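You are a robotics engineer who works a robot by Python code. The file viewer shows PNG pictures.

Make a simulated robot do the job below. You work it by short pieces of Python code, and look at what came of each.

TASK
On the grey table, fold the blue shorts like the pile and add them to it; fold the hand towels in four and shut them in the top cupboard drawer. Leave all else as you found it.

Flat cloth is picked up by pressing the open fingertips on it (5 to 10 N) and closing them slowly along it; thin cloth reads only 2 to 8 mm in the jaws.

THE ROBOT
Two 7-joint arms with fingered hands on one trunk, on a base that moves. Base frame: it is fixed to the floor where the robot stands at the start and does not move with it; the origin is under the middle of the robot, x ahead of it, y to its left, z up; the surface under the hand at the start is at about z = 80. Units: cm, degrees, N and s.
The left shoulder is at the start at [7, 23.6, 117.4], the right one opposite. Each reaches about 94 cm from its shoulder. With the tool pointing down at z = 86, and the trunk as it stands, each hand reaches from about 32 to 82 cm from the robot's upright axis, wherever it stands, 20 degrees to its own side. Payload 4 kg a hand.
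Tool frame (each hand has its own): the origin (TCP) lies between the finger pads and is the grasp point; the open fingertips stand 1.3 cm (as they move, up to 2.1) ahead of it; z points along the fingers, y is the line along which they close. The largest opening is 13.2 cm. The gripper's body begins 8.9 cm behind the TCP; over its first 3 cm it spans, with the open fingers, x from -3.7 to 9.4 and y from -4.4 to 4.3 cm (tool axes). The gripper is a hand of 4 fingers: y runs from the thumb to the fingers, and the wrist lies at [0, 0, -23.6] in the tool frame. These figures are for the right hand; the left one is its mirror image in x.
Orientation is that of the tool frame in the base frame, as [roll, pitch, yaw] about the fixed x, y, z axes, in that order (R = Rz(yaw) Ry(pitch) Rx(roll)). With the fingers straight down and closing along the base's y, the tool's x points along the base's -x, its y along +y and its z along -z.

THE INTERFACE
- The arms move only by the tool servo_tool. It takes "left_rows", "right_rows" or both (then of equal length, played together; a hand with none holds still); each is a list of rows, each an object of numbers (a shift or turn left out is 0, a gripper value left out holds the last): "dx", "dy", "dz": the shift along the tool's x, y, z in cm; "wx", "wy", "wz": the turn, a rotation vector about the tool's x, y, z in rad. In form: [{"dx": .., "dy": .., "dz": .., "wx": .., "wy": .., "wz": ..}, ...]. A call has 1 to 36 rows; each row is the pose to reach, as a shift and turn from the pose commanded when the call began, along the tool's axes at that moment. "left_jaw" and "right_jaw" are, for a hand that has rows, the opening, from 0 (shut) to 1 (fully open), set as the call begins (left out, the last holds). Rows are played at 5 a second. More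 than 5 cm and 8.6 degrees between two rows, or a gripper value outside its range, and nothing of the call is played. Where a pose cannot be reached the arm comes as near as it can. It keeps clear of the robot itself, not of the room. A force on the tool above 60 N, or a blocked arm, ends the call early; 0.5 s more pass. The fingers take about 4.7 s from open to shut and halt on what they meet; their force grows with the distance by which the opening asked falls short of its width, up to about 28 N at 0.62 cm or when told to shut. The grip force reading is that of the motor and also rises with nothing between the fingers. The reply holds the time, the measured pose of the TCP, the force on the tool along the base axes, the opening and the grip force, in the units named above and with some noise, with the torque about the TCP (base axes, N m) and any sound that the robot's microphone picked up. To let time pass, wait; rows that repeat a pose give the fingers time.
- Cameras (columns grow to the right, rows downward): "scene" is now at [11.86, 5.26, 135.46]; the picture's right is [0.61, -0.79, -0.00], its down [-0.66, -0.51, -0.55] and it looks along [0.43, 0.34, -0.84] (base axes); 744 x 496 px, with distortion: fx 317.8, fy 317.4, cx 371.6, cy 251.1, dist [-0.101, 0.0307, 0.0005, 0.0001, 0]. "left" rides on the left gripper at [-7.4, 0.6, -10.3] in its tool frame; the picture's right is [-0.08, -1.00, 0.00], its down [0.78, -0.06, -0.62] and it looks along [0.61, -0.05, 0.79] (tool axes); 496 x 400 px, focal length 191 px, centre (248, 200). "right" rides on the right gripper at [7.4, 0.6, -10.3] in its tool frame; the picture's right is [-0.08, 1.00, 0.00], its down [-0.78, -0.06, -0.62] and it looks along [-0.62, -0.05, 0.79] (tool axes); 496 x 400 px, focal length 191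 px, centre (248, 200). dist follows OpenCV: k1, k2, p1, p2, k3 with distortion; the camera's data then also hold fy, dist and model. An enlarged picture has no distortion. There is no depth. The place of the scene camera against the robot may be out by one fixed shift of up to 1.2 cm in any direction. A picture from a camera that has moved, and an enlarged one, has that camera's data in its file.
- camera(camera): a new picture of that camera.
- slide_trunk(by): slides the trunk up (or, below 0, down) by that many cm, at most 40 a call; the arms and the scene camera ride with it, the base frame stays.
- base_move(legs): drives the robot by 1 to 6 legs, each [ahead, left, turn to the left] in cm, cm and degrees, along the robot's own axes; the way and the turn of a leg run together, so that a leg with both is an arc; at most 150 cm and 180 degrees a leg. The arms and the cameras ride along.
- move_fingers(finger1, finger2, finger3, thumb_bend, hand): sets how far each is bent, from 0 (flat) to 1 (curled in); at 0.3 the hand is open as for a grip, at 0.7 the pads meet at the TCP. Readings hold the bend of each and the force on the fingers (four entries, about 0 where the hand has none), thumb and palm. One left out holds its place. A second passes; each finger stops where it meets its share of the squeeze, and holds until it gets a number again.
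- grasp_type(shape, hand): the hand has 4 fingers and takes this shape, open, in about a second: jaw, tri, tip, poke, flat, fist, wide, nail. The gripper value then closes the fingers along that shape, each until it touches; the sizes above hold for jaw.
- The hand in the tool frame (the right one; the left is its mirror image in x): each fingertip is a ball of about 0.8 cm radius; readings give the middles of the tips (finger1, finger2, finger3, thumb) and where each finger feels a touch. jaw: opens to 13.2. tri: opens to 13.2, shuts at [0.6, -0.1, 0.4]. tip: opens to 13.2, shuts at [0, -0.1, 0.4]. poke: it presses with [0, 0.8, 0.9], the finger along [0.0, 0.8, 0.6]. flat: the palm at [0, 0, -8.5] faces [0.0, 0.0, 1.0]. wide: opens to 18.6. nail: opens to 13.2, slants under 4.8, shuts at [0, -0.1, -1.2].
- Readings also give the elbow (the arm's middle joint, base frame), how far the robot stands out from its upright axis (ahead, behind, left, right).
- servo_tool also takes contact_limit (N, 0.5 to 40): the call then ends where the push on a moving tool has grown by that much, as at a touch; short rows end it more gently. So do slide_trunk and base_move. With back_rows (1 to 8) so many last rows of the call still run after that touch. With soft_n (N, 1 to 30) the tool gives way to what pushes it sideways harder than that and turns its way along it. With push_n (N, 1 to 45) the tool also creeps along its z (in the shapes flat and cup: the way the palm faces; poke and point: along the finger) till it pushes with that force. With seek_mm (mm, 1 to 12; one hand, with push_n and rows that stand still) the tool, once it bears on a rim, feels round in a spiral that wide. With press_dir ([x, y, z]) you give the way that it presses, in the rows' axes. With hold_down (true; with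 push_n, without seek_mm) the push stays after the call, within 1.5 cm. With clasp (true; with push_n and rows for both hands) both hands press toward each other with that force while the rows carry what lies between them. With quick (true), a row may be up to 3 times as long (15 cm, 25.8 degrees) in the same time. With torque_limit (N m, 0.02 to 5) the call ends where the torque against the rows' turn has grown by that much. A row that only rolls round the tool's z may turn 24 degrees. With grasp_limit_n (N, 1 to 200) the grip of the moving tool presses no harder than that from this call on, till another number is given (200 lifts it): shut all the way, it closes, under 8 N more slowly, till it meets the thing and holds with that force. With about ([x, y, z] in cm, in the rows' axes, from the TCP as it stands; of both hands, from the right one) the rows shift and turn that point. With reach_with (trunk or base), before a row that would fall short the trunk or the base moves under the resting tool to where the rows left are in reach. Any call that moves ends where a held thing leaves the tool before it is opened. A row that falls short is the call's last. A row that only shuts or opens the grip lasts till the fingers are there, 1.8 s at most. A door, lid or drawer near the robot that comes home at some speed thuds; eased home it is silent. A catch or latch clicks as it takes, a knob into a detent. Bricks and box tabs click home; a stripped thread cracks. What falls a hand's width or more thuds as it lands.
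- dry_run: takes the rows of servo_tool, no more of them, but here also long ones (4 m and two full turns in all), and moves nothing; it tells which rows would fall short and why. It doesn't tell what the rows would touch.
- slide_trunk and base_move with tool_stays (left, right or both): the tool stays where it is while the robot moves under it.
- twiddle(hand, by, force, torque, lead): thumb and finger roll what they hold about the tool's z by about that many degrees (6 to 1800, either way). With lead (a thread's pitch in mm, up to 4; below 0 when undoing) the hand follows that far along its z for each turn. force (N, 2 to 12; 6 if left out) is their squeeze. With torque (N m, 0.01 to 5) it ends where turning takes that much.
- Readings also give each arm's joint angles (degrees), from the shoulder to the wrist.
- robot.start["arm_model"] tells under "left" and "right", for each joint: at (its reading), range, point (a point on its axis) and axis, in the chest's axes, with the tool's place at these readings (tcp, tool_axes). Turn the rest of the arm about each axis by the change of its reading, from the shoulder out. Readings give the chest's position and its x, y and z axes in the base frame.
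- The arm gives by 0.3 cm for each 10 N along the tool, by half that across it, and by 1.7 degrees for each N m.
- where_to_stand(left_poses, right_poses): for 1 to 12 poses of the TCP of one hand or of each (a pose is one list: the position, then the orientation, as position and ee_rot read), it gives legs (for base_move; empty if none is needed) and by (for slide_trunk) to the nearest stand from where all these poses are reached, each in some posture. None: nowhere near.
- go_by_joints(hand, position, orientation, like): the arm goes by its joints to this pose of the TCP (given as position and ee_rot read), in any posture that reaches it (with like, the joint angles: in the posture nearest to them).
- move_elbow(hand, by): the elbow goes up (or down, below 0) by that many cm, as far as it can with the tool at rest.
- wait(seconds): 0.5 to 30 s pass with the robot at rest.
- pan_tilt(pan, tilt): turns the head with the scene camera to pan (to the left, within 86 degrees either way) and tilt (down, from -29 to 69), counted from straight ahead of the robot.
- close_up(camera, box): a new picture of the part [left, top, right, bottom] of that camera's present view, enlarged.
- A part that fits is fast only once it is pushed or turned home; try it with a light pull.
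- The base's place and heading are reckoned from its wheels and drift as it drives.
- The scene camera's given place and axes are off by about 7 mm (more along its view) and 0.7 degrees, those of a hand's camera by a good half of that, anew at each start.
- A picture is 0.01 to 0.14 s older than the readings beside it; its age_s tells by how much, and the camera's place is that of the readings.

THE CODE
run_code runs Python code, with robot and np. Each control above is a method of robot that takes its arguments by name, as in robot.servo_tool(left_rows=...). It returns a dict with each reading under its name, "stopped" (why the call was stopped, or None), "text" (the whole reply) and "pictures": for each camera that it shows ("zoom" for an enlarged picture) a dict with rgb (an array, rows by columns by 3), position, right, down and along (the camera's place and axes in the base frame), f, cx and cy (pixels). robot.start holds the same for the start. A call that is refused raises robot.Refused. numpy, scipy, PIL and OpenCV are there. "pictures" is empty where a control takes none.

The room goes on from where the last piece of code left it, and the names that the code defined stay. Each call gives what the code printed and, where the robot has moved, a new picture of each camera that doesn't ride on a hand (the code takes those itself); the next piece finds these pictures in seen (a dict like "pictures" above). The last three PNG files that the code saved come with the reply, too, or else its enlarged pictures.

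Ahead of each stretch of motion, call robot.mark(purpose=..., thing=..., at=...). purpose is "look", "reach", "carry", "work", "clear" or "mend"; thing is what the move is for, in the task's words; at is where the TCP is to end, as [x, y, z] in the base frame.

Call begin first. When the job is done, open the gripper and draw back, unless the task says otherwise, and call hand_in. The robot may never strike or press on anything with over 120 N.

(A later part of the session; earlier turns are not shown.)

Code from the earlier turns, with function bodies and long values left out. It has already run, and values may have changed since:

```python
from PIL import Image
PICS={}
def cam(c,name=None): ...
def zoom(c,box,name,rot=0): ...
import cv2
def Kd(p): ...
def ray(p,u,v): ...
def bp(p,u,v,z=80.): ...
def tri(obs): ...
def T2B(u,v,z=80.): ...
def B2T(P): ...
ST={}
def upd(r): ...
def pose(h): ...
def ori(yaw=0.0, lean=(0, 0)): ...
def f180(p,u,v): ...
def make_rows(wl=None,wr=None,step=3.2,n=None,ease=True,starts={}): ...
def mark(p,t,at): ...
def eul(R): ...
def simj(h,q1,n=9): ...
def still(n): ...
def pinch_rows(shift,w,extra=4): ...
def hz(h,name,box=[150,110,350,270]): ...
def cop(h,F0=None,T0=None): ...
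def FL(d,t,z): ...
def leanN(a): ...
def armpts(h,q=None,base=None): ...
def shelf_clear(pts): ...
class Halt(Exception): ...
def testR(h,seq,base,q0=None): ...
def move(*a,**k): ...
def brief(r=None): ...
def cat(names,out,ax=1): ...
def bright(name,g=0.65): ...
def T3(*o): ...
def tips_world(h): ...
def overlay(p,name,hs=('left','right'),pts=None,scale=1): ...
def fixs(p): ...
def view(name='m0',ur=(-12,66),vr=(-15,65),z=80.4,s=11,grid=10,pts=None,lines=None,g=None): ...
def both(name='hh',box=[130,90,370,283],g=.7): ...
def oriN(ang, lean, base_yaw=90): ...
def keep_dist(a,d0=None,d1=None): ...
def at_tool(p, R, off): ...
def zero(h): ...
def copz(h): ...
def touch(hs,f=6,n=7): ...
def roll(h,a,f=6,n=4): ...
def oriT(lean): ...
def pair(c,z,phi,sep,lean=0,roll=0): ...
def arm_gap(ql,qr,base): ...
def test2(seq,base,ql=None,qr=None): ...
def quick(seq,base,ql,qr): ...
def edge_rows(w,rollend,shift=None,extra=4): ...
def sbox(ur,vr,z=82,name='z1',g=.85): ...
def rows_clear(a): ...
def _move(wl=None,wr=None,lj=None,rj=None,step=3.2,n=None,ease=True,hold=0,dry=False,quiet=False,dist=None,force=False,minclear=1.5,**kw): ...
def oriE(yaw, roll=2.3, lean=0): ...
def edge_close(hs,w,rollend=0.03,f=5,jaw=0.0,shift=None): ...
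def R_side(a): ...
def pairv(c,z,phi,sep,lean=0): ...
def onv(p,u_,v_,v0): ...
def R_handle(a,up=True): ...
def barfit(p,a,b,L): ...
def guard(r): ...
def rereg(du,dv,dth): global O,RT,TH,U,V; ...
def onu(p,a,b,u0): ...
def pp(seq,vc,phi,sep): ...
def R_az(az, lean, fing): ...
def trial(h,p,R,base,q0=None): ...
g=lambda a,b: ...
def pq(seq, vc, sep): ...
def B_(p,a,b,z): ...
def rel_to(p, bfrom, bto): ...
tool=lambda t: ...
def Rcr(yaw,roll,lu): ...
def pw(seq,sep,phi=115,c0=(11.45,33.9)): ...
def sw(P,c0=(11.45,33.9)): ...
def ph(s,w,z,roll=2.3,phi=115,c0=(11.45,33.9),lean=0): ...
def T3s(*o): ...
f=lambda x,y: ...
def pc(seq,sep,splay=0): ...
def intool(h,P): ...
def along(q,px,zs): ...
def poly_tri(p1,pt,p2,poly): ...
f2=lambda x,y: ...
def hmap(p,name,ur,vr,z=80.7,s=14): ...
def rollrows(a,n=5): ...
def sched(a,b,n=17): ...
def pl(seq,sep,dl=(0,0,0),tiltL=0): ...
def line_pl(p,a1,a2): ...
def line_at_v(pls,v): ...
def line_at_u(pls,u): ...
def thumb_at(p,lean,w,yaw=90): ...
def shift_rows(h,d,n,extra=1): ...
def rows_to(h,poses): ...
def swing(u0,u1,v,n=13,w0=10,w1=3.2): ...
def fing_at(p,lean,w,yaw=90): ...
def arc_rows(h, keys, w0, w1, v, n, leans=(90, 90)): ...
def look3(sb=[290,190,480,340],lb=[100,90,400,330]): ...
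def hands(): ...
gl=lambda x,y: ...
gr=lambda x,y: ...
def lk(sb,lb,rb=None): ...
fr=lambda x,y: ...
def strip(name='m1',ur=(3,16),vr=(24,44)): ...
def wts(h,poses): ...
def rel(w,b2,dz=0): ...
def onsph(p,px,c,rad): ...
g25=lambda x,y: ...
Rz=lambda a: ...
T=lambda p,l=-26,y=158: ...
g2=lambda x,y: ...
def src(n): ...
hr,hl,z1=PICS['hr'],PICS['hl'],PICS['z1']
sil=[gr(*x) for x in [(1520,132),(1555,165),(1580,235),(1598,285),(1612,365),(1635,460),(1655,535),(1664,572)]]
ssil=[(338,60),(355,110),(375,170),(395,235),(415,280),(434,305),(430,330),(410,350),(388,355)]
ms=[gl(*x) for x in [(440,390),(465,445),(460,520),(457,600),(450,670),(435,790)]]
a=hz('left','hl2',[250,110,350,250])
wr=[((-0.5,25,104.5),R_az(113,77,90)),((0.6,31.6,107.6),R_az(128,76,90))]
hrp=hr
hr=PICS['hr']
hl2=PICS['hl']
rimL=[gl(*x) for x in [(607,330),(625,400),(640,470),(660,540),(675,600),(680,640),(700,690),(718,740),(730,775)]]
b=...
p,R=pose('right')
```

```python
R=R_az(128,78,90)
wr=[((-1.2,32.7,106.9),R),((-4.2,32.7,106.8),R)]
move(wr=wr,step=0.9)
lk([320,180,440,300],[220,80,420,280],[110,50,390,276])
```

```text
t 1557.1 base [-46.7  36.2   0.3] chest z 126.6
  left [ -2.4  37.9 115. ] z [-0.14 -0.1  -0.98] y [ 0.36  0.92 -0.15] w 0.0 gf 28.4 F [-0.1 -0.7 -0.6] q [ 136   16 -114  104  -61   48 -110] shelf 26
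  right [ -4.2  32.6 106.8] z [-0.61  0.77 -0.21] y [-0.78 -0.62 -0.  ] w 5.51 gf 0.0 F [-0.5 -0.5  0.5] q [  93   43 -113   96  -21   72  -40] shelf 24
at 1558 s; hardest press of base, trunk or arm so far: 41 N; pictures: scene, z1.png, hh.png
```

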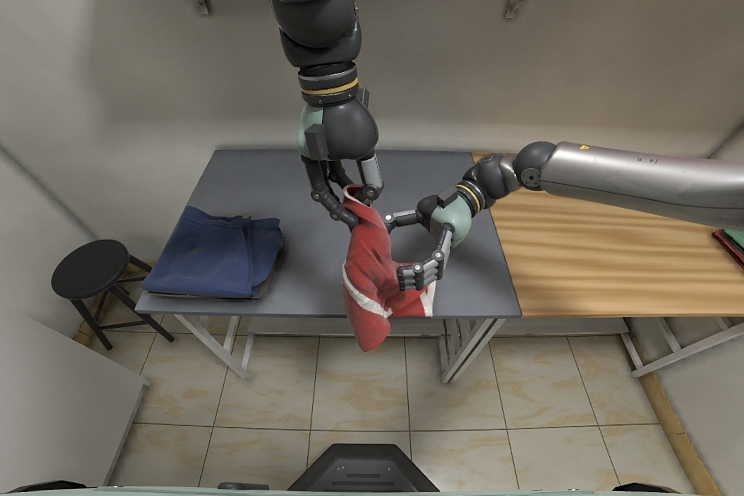

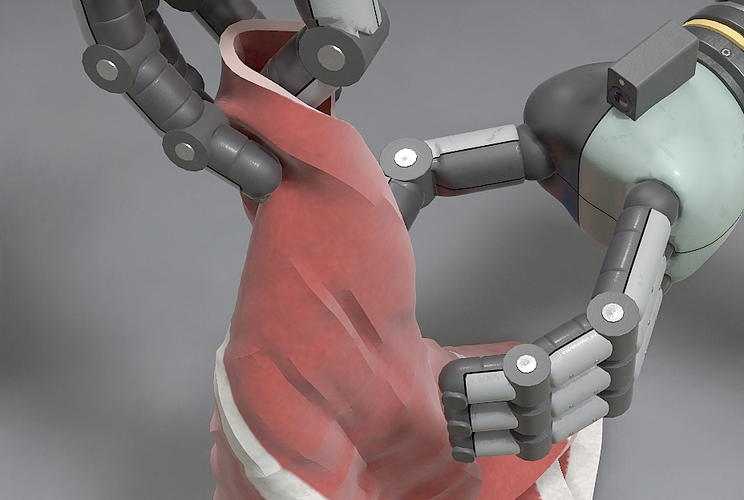

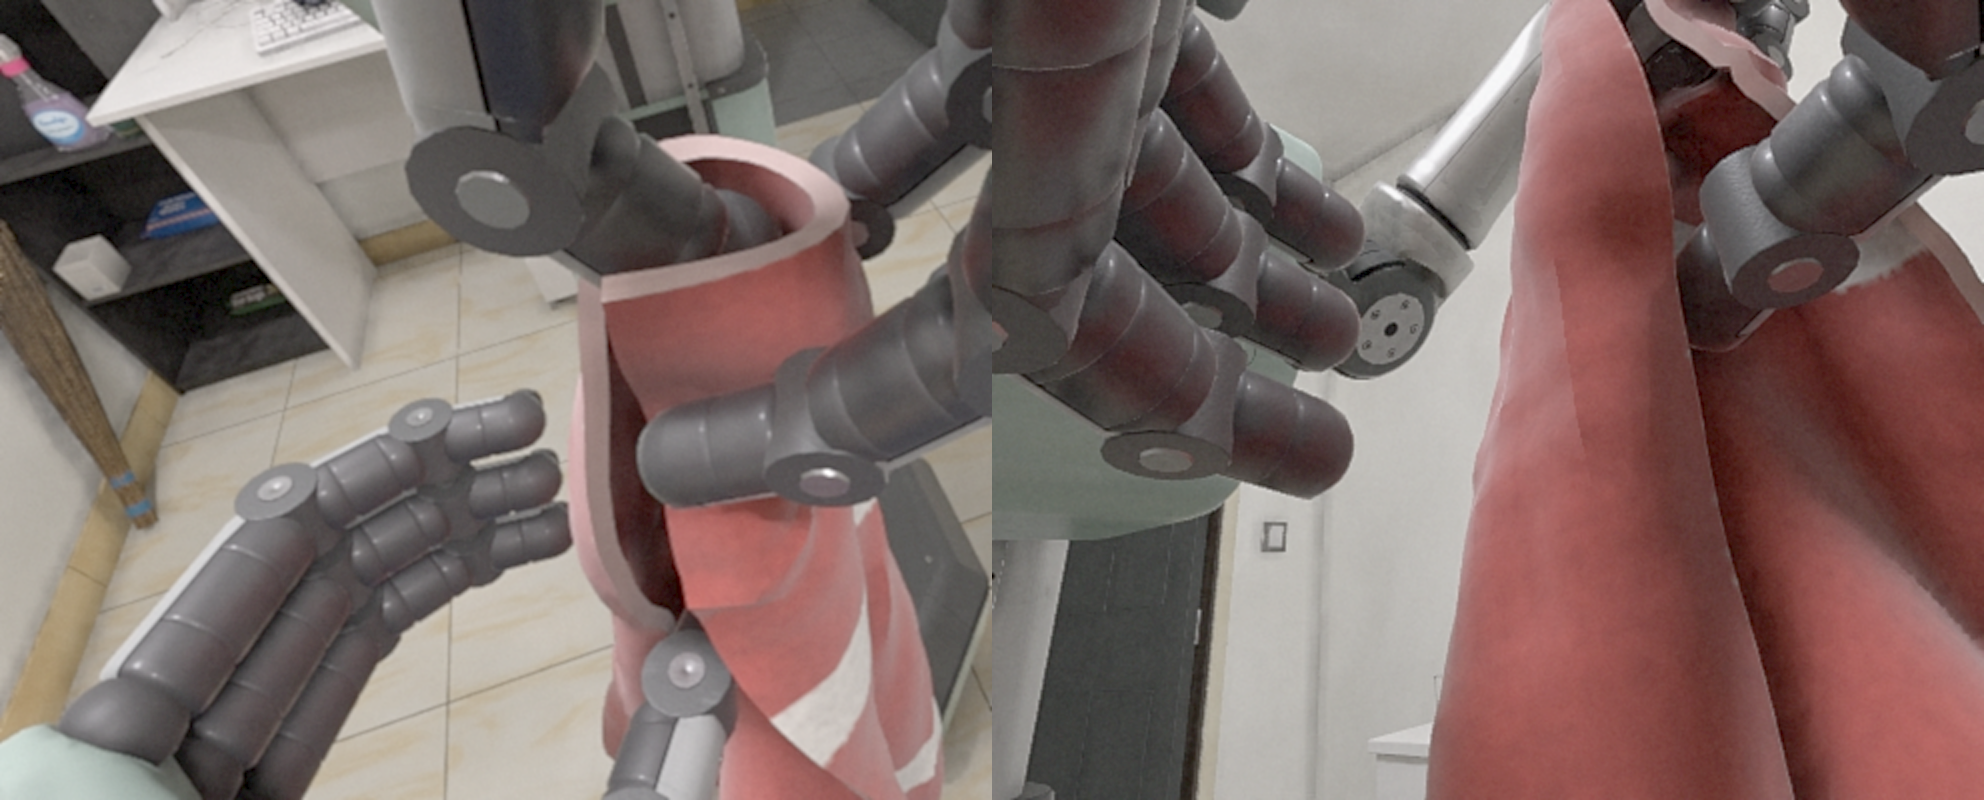

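```python
R=R_az(130,78,90)
wr=[((-4.2,33.9,106.8),R),((-4.9,34.0,106.8),R)]
move(wr=wr,step=0.6)
lk([320,180,440,300],[220,80,420,280],[110,50,390,276])
```

```text
t 1559.3 base [-46.7  36.2   0.3] chest z 126.6
  left [ -2.4  38.  115. ] z [-0.14 -0.1  -0.98] y [ 0.36  0.92 -0.15] w 0.0 gf 27.8 F [-0.3 -0.8 -0.5] q [ 136   16 -114  104  -61   48 -110] shelf 26
  right [ -5.   34.  106.7] z [-0.63  0.75 -0.21] y [-0.77 -0.64  0.  ] w 5.51 gf 0.1 F [-0.6 -0.8  0.4] q [  93   42 -112   96  -21   71  -40] shelf 24
at 1561 s; hardest press of base, trunk or arm so far: 41 N; pictures: scene, z1.png, hh.png
```

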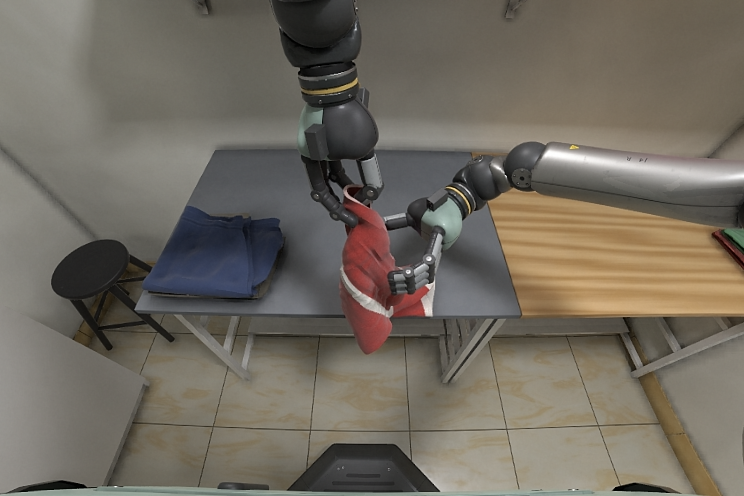

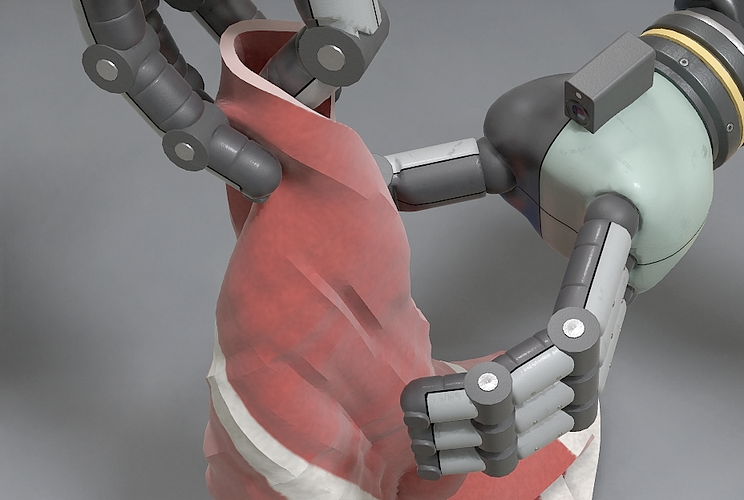

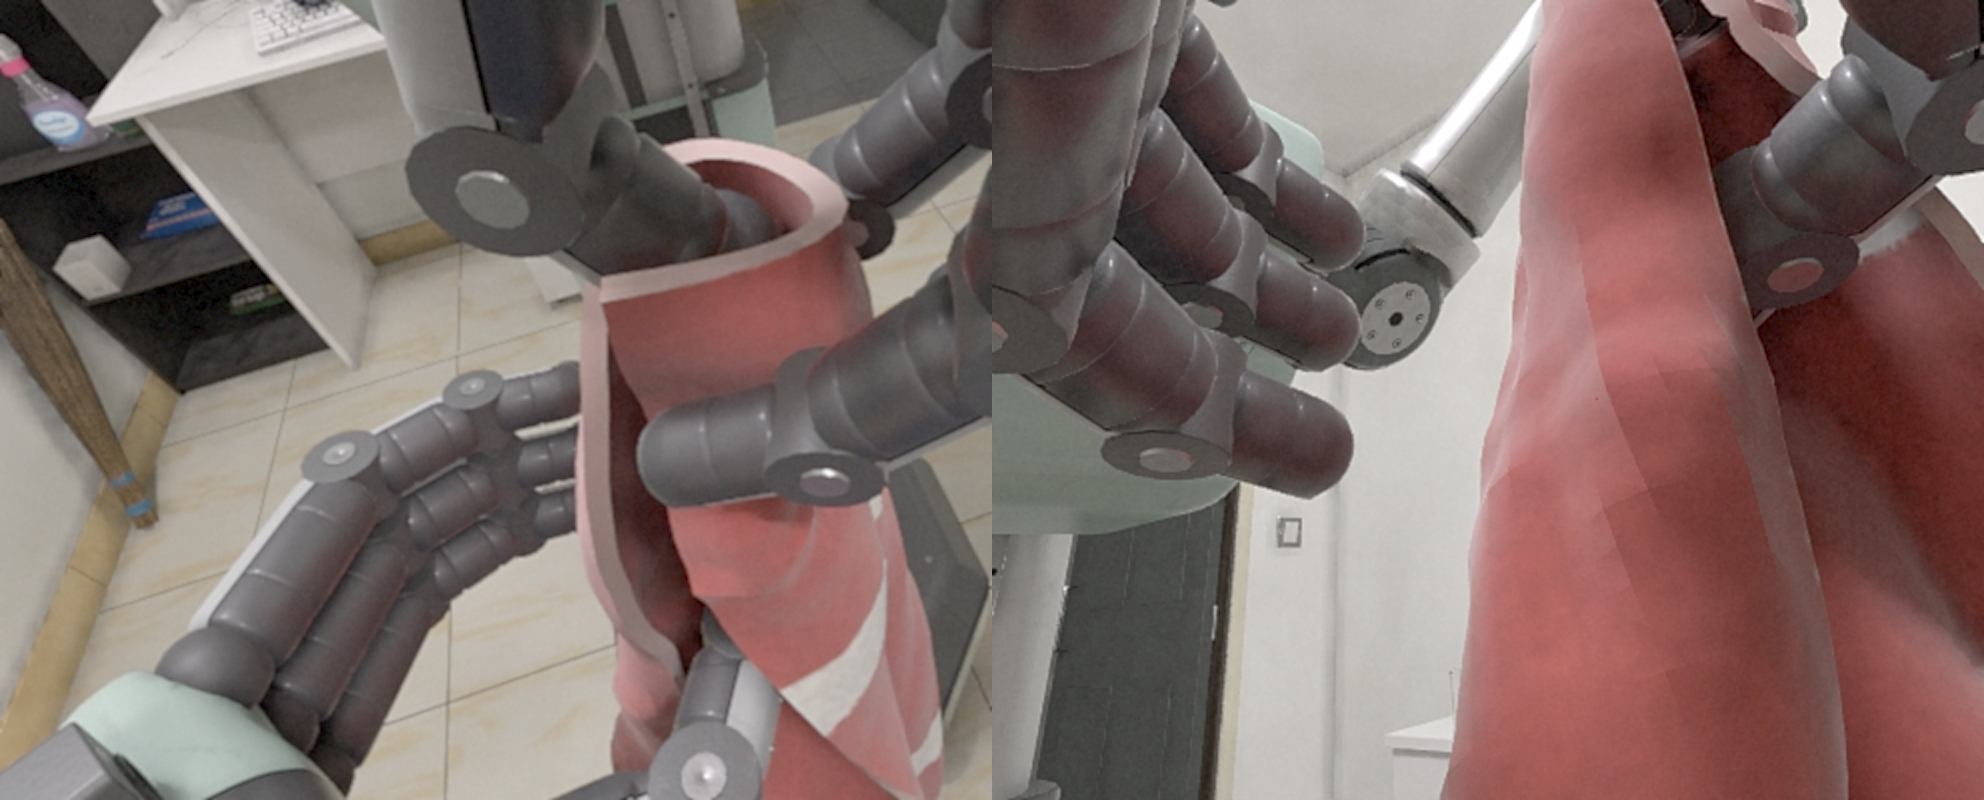

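```python
wr=[((-3.6,33.0,106.6),R_az(127,78,90)),((-2.4,31.2,106.2),R_az(122,78,90))]
mark('mend','red hand towel',(-2.4,31.2,106.2))
move(wr=wr,n=9,rj=0.15)
print(ST['right_fingertips'])
lk([320,180,440,300],[220,80,420,280],[110,50,390,276])
```

```text
t 1562.7 base [-46.7  36.2   0.3] chest z 126.6
  left [ -2.4  37.9 115. ] z [-0.14 -0.1  -0.98] y [ 0.36  0.92 -0.15] w 0.0 gf 28.2 F [-0.  -0.9 -0.7] q [ 136   16 -114  104  -61   48 -110] shelf 26
  right [ -2.3  31.2 106.2] z [-0.52  0.83 -0.21] y [-0.85 -0.53 -0.  ] w 1.85 gf 0.1 F [-0.8 -0.5  0.4] q [  91   47 -111   96  -20   69  -39] shelf 25
[[2.33, 1.79, 0.48], [0.02, 1.76, 0.46], [-2.27, 1.83, 0.55], [0.0, -1.91, 0.45]]
at 1564 s; hardest press of base, trunk or arm so far: 41 N; pictures: scene, z1.png, hh.png
```

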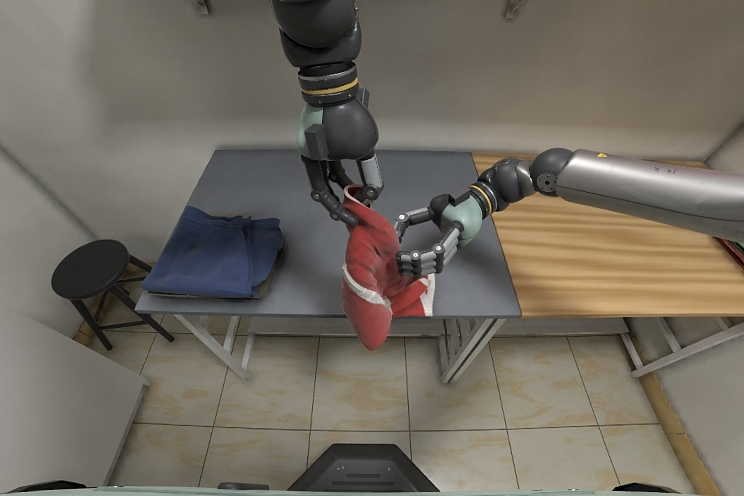

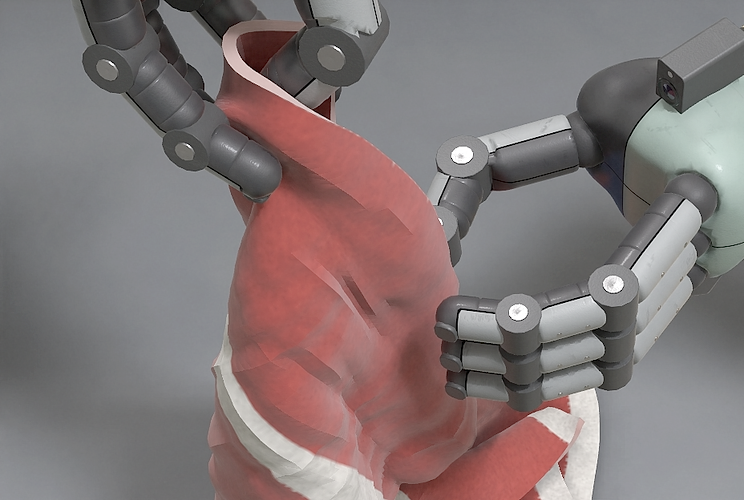

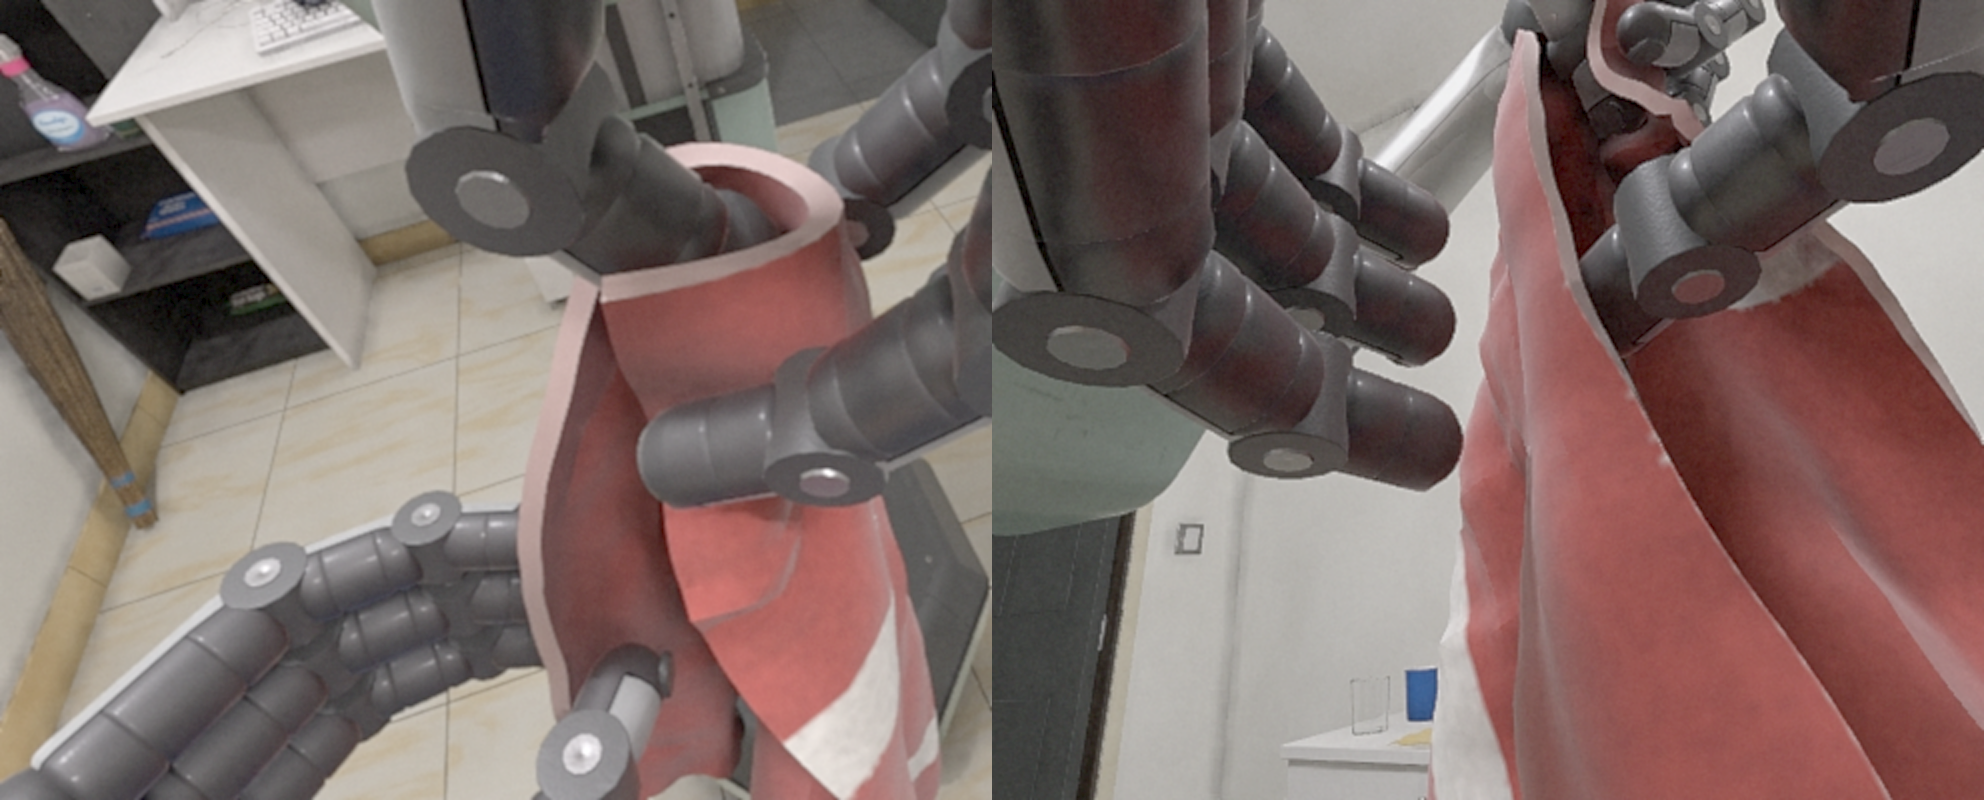

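```python
a=hz('left','hl',[240,0,400,130]); b=hz('right','hr',[60,20,320,230])
Image.fromarray(np.hstack([cv2.resize(a,(992,800),interpolation=cv2.INTER_CUBIC),cv2.resize(b,(992,800),interpolation=cv2.INTER_CUBIC)])).save('hh.png'); bright('hh',.6); print(a.shape,b.shape)
q=fixs(zoom('scene',[340,225,440,325],'z1')); PICS['z1']=q; bright('z1',.7)
```

```text
(400, 496, 3) (400, 496, 3)
at 1564 s; hardest press of base, trunk or arm so far: 41 N; pictures: hh.png, z1.png
```

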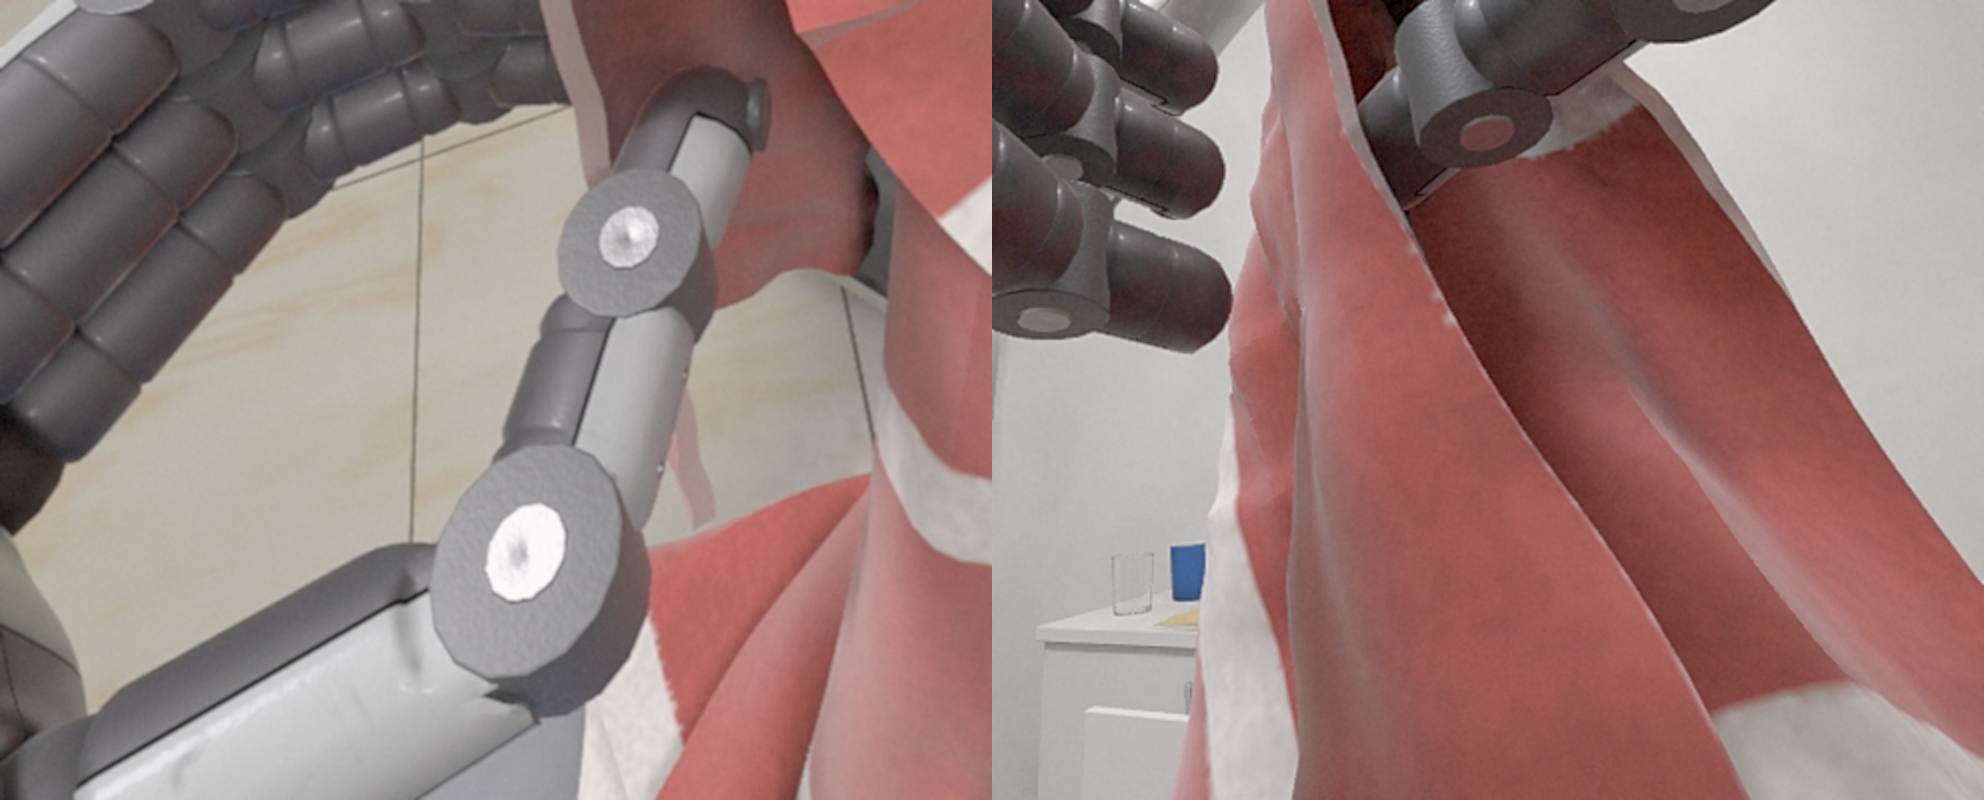

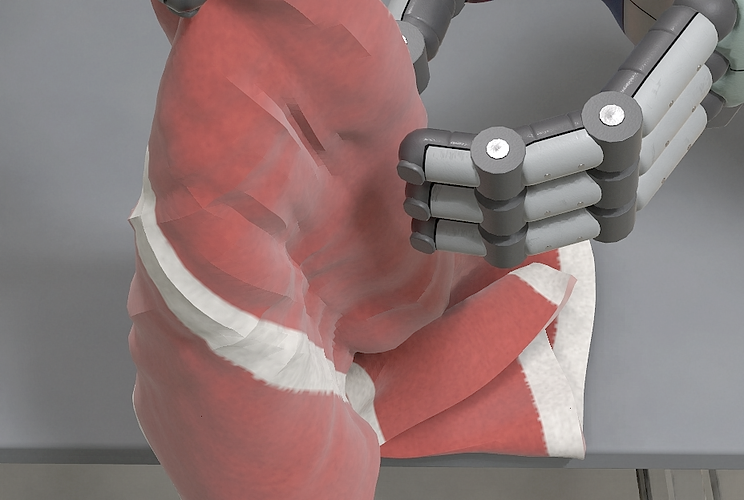

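```python
hl=PICS['hl']; cr=cam('right'); PICS['cr']=cr
Image.fromarray(cr['rgb'][::-1,::-1]).resize((992,800),Image.LANCZOS).save('hr.png'); bright('hr',.6)
o,r_=ray(hl,*gl(700,527))
for z in (94,95,96,97,98,99): print(z,B2T(bp(hl,*gl(700,527),z=z)).round(1))
```

```text
94 [ 0.8 28.7 94. ]
95 [ 1.  28.9 95. ]
96 [ 1.2 29.2 96. ]
97 [ 1.3 29.5 97. ]
98 [ 1.5 29.7 98. ]
99 [ 1.7 30.  99. ]
at 1564 s; hardest press of base, trunk or arm so far: 41 N; pictures: hr.png
```

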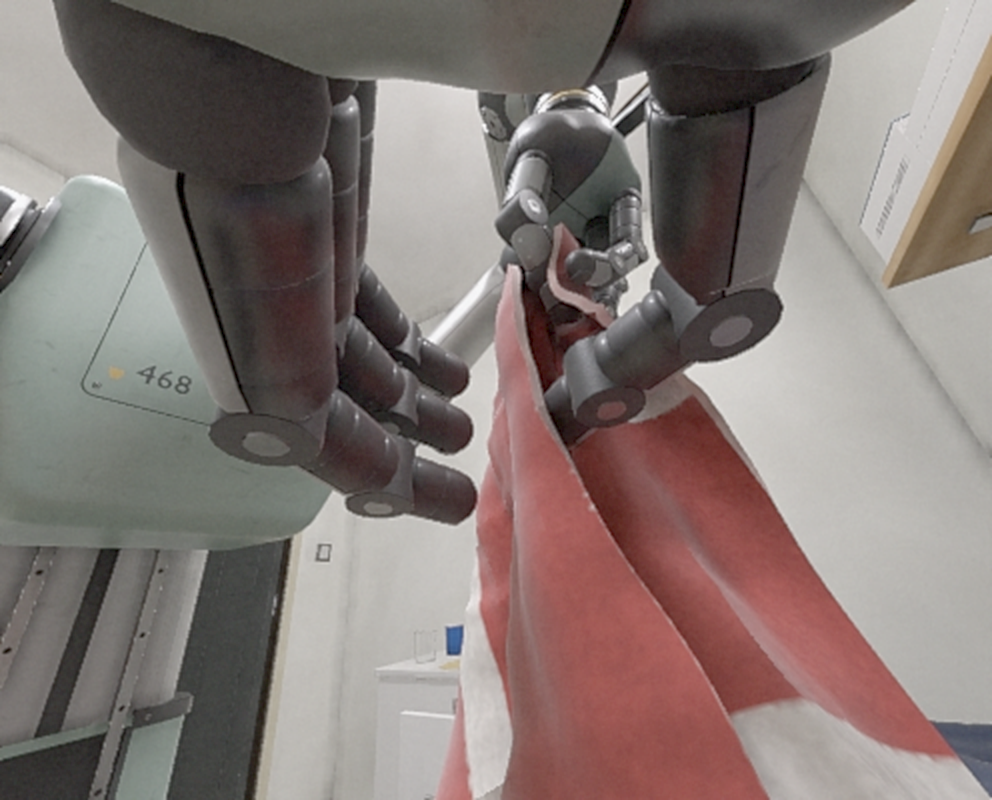

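```python
wr=[((-2.9,30.9,103.5),R_az(121,79,90)),((-2.6,29.9,100.2),R_az(119,80,90))]
mark('reach','red hand towel',(-2.6,29.9,100.2))
move(wr=wr,step=0.9)
lk([340,225,440,325],[240,0,400,130],[110,50,390,276])
```

```text
t 1565.8 base [-46.7  36.2   0.3] chest z 126.6
  left [ -2.4  37.9 115. ] z [-0.14 -0.1  -0.98] y [ 0.36  0.92 -0.15] w 0.0 gf 27.7 F [-0.  -0.7 -0.8] q [ 136   16 -114  104  -61   48 -110] shelf 26
  right [ -2.6  29.9 100.2] z [-0.47  0.86 -0.18] y [-0.88 -0.48  0.  ] w 1.85 gf 0.1 F [-0.7 -0.5  0.5] q [  85   48 -113   93  -17   68  -43] shelf 29
at 1566 s; hardest press of base, trunk or arm so far: 41 N; pictures: scene, z1.png, hh.png
```

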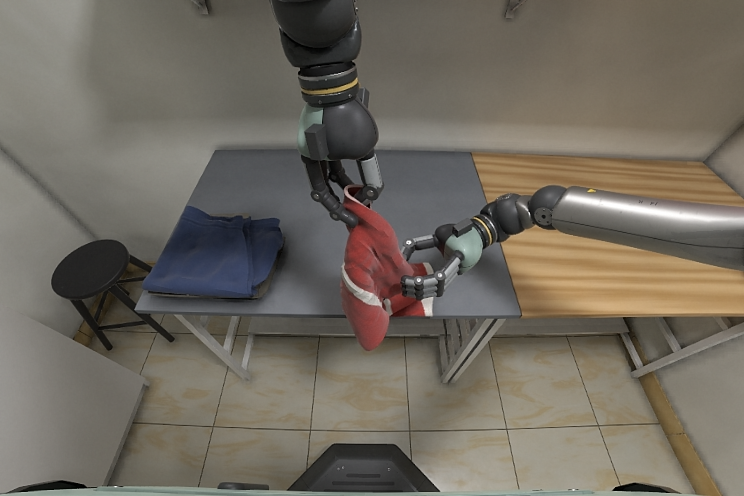

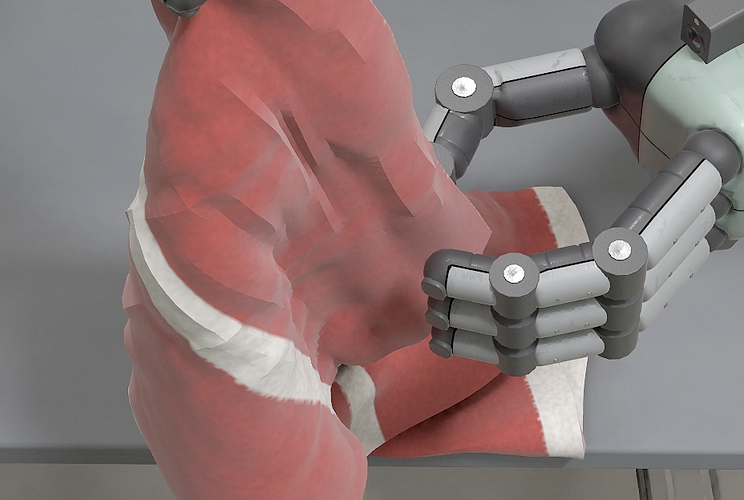

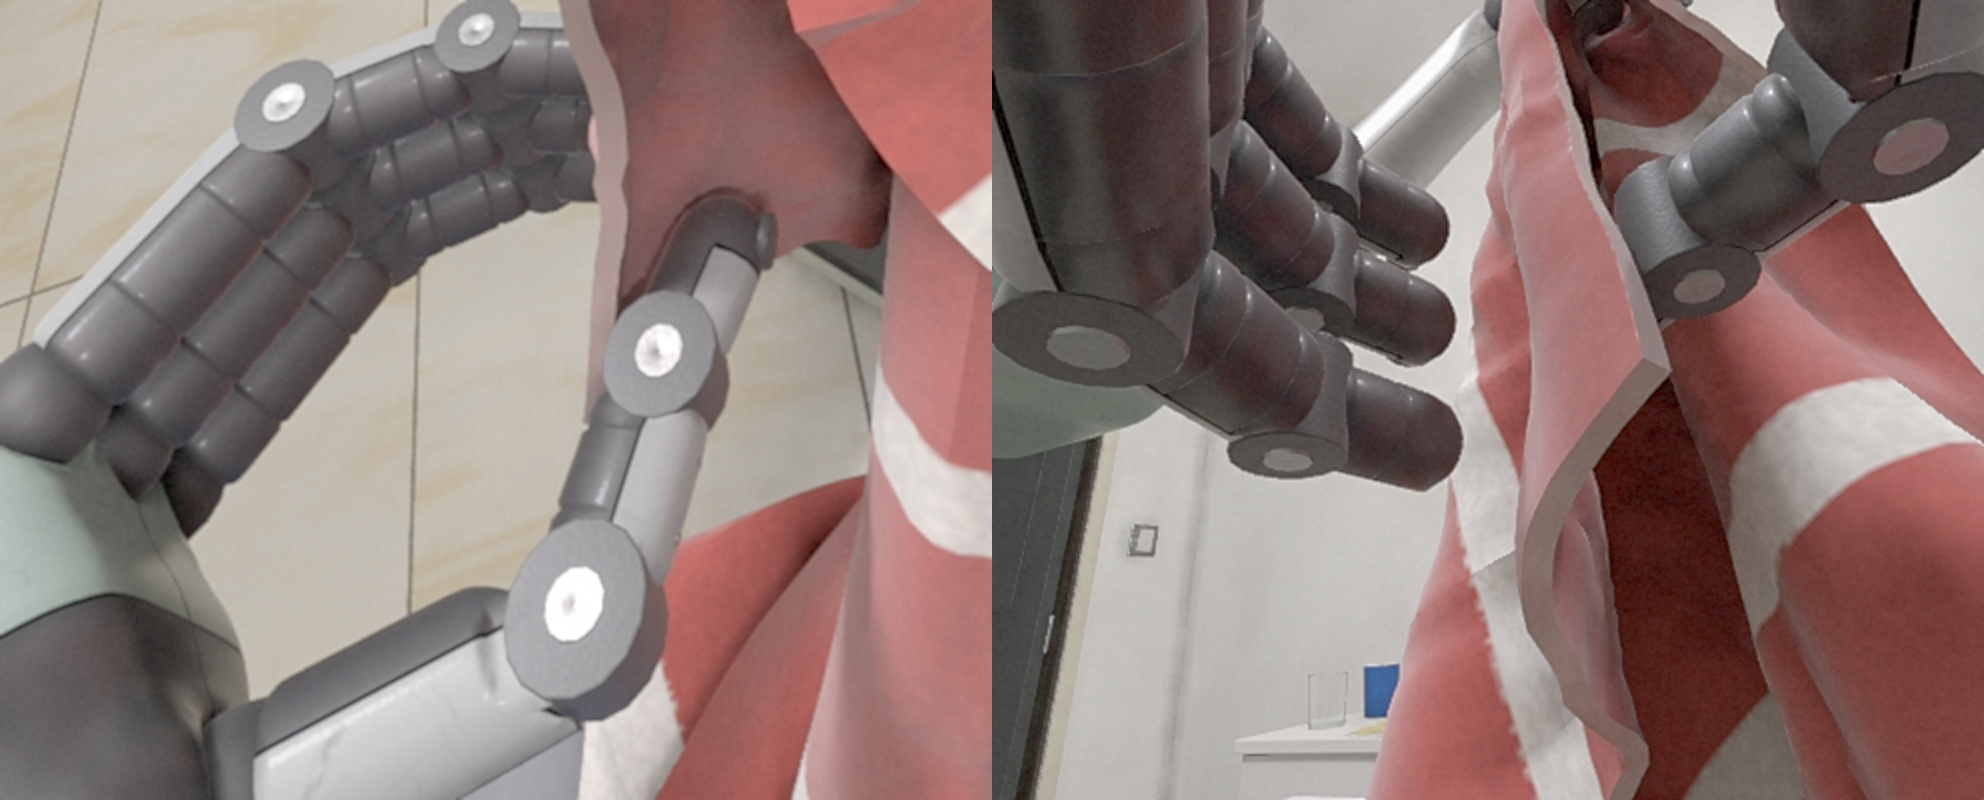

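```python
hr,hl,z1=PICS['hr'],PICS['hl'],PICS['z1']
X,e=tri([(hr,*gr(1655,365)),(hl,*gl(597,425))]); print('corner',B2T(X).round(1),e,intool('right',X))
rimL=[gl(*x) for x in [(575,0),(610,100),(612,200),(605,300),(597,425)]]
for q in [(1560,80),(1590,180),(1622,260),(1645,320)]:
    b=poly_tri(hr,gr(*q),hl,rimL); print('rim',q,b,intool('right',T2B(*b[0])))
lo=[(490,232),(485,255),(430,345),(400,352),(370,365),(345,365),(332,385),(328,405)]
for q in [(1600,430),(1550,510),(1535,600),(1570,690),(1635,745)]:
    b=poly_tri(hr,gr(*q),z1,lo); print('long',q,b,intool('right',T2B(*b[0])))
```

```text
corner [-0.1 28.2 97.9] [0.5440811581992704, 0.5440811581992696] [ 2.7 -1.4 -2.2]
rim (1560, 80) (array([ -1. ,  30.9, 105.6]), 0.01, array([190., 282.])) [-5.3 -1.9 -0.8]
rim (1590, 180) (array([ -0.3,  29.3, 101.6]), 0.01, array([195., 210.])) [-1.1 -1.8 -1.8]
rim (1622, 260) (array([-0. , 28.6, 99.7]), 0.18, array([196., 186.])) [ 0.9 -1.7 -2.2]
rim (1645, 320) (array([-0.1, 28.4, 98.6]), 0.43, array([196., 186.])) [ 2.  -1.5 -2.2]
long (1600, 430) (array([-0.1, 27.1, 96.7]), 0.0, array([489., 237.])) [ 4.1 -0.9 -2.9]
long (1550, 510) (array([-1.1, 27.6, 96. ]), 0.02, array([476., 270.])) [ 4.6 -0.3 -1.9]
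long (1535, 600) (array([-1.7, 28.2, 95. ]), 0.01, array([460., 296.])) [ 5.5 -0.  -0.9]
long (1570, 690) (array([-1.3, 28.1, 94.1]), 0.02, array([458., 300.])) [ 6.4 -0.3 -1.1]
long (1635, 745) (array([-0.5, 27.7, 93.6]), 0.02, array([464., 289.])) [ 7.  -0.8 -1.7]
at 1566 s; hardest press of base, trunk or arm so far: 41 N; pictures: none, as the robot has not moved
```

```python
r=guard(upd(robot.servo_tool(right_rows=still(7),right_jaw=0.0))); brief(r); print(ST['right_fingertips'])
lk([340,225,440,325],[240,0,400,130],[110,50,390,276])
```

```text
t 1568.7 base [-46.7  36.2   0.3] chest z 126.6
  left [ -2.4  37.9 115. ] z [-0.14 -0.1  -0.98] y [ 0.36  0.92 -0.15] w 0.0 gf 27.8 F [ 0.2 -1.2 -1.9] q [ 136   16 -114  104  -61   48 -110] shelf 26
  right [ -2.7  29.9 100.2] z [-0.47  0.86 -0.18] y [-0.88 -0.48  0.  ] w 0.0 gf 28.3 F [-0.9  0.   1.6] q [  85   48 -113   93  -17   68  -43] shelf 29
[[2.31, -1.22, -0.15], [-0.04, 1.44, 0.83], [-2.34, -0.63, 0.03], [-0.01, -0.17, 0.0]]
at 1570 s; hardest press of base, trunk or arm so far: 41 N; pictures: scene, z1.png, hh.png
```

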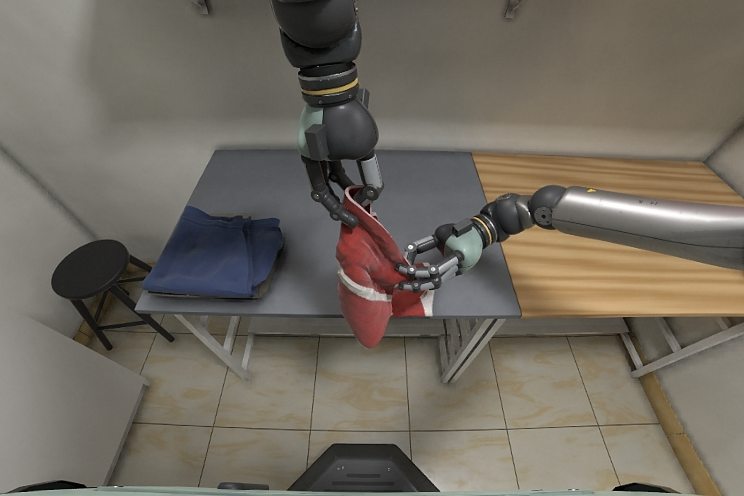

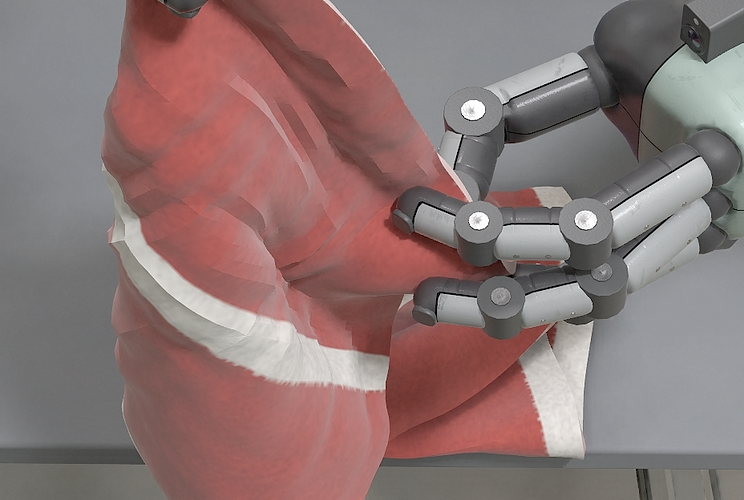

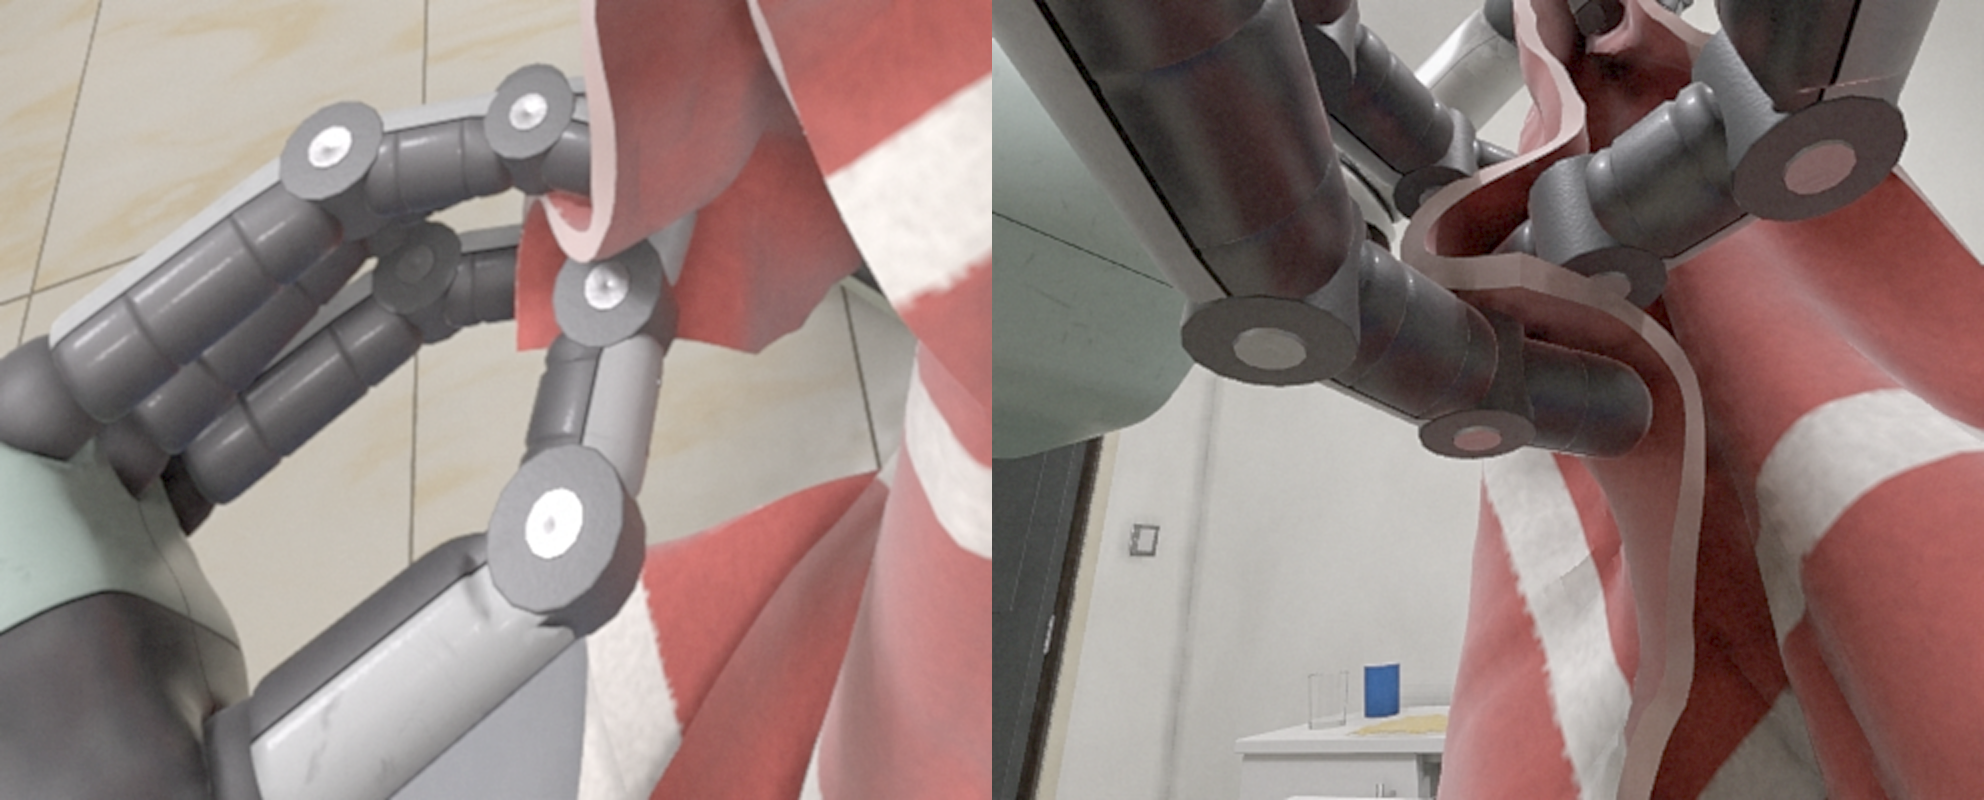

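```python
wl=[((-1,41.5,119.5),ori(18,(2,-10))),((1.5,44,124),ori(55,(15,-8))),((4,44.5,127.5),ori(78,(32,-4))),((6,44.5,130),ori(90,(50,0)))]
wr=[((-1.5,31,107),ori(104,(-14,62))),((1,29.5,116),ori(93,(11,42))),((3.5,28,124),ori(89,(32,18))),((6,27.3,130),ori(90,(50,0)))]
move(wl=wl,wr=wr,step=3,dry=True)
mark('work','red hand towel',(6,36,130))
move(wl=wl,wr=wr,step=3)
print(ST['left_fingertips'],ST['right_fingertips'])
hands()
q=fixs(zoom('scene',[250,20,490,190],'z1')); PICS['z1']=q; bright('z1',.7)
```

```text
dry 27 shelf 21.2 ['every row is in reach']
t 1575.4 base [-46.8  36.2   0.3] chest z 126.6
  left [  5.9  44.5 130.1] z [ 0.77 -0.01 -0.64] y [-0.64 -0.   -0.77] w 0.0 gf 28.3 F [-1.1 -4.   0.2] q [ 151   25 -105  125  -75    2    8] shelf 22
  right [  6.1  27.5 130.1] z [ 0.77  0.   -0.64] y [-0.64 -0.   -0.77] w 0.0 gf 27.9 F [-0.1  4.5  0.3] q [ 154   26 -109  126  -73    3    8] shelf 21
[[-2.33, -1.37, -0.24], [0.07, 1.42, 0.79], [2.34, -1.35, -0.15], [-0.01, -0.01, 0.05]] [[2.31, -1.33, -0.2], [0.02, 1.37, 0.89], [-2.33, -0.93, -0.1], [0.06, 0.2, -0.17]]
at 1579 s; hardest press of base, trunk or arm so far: 41 N; pictures: scene, hh.png, z1.png
```

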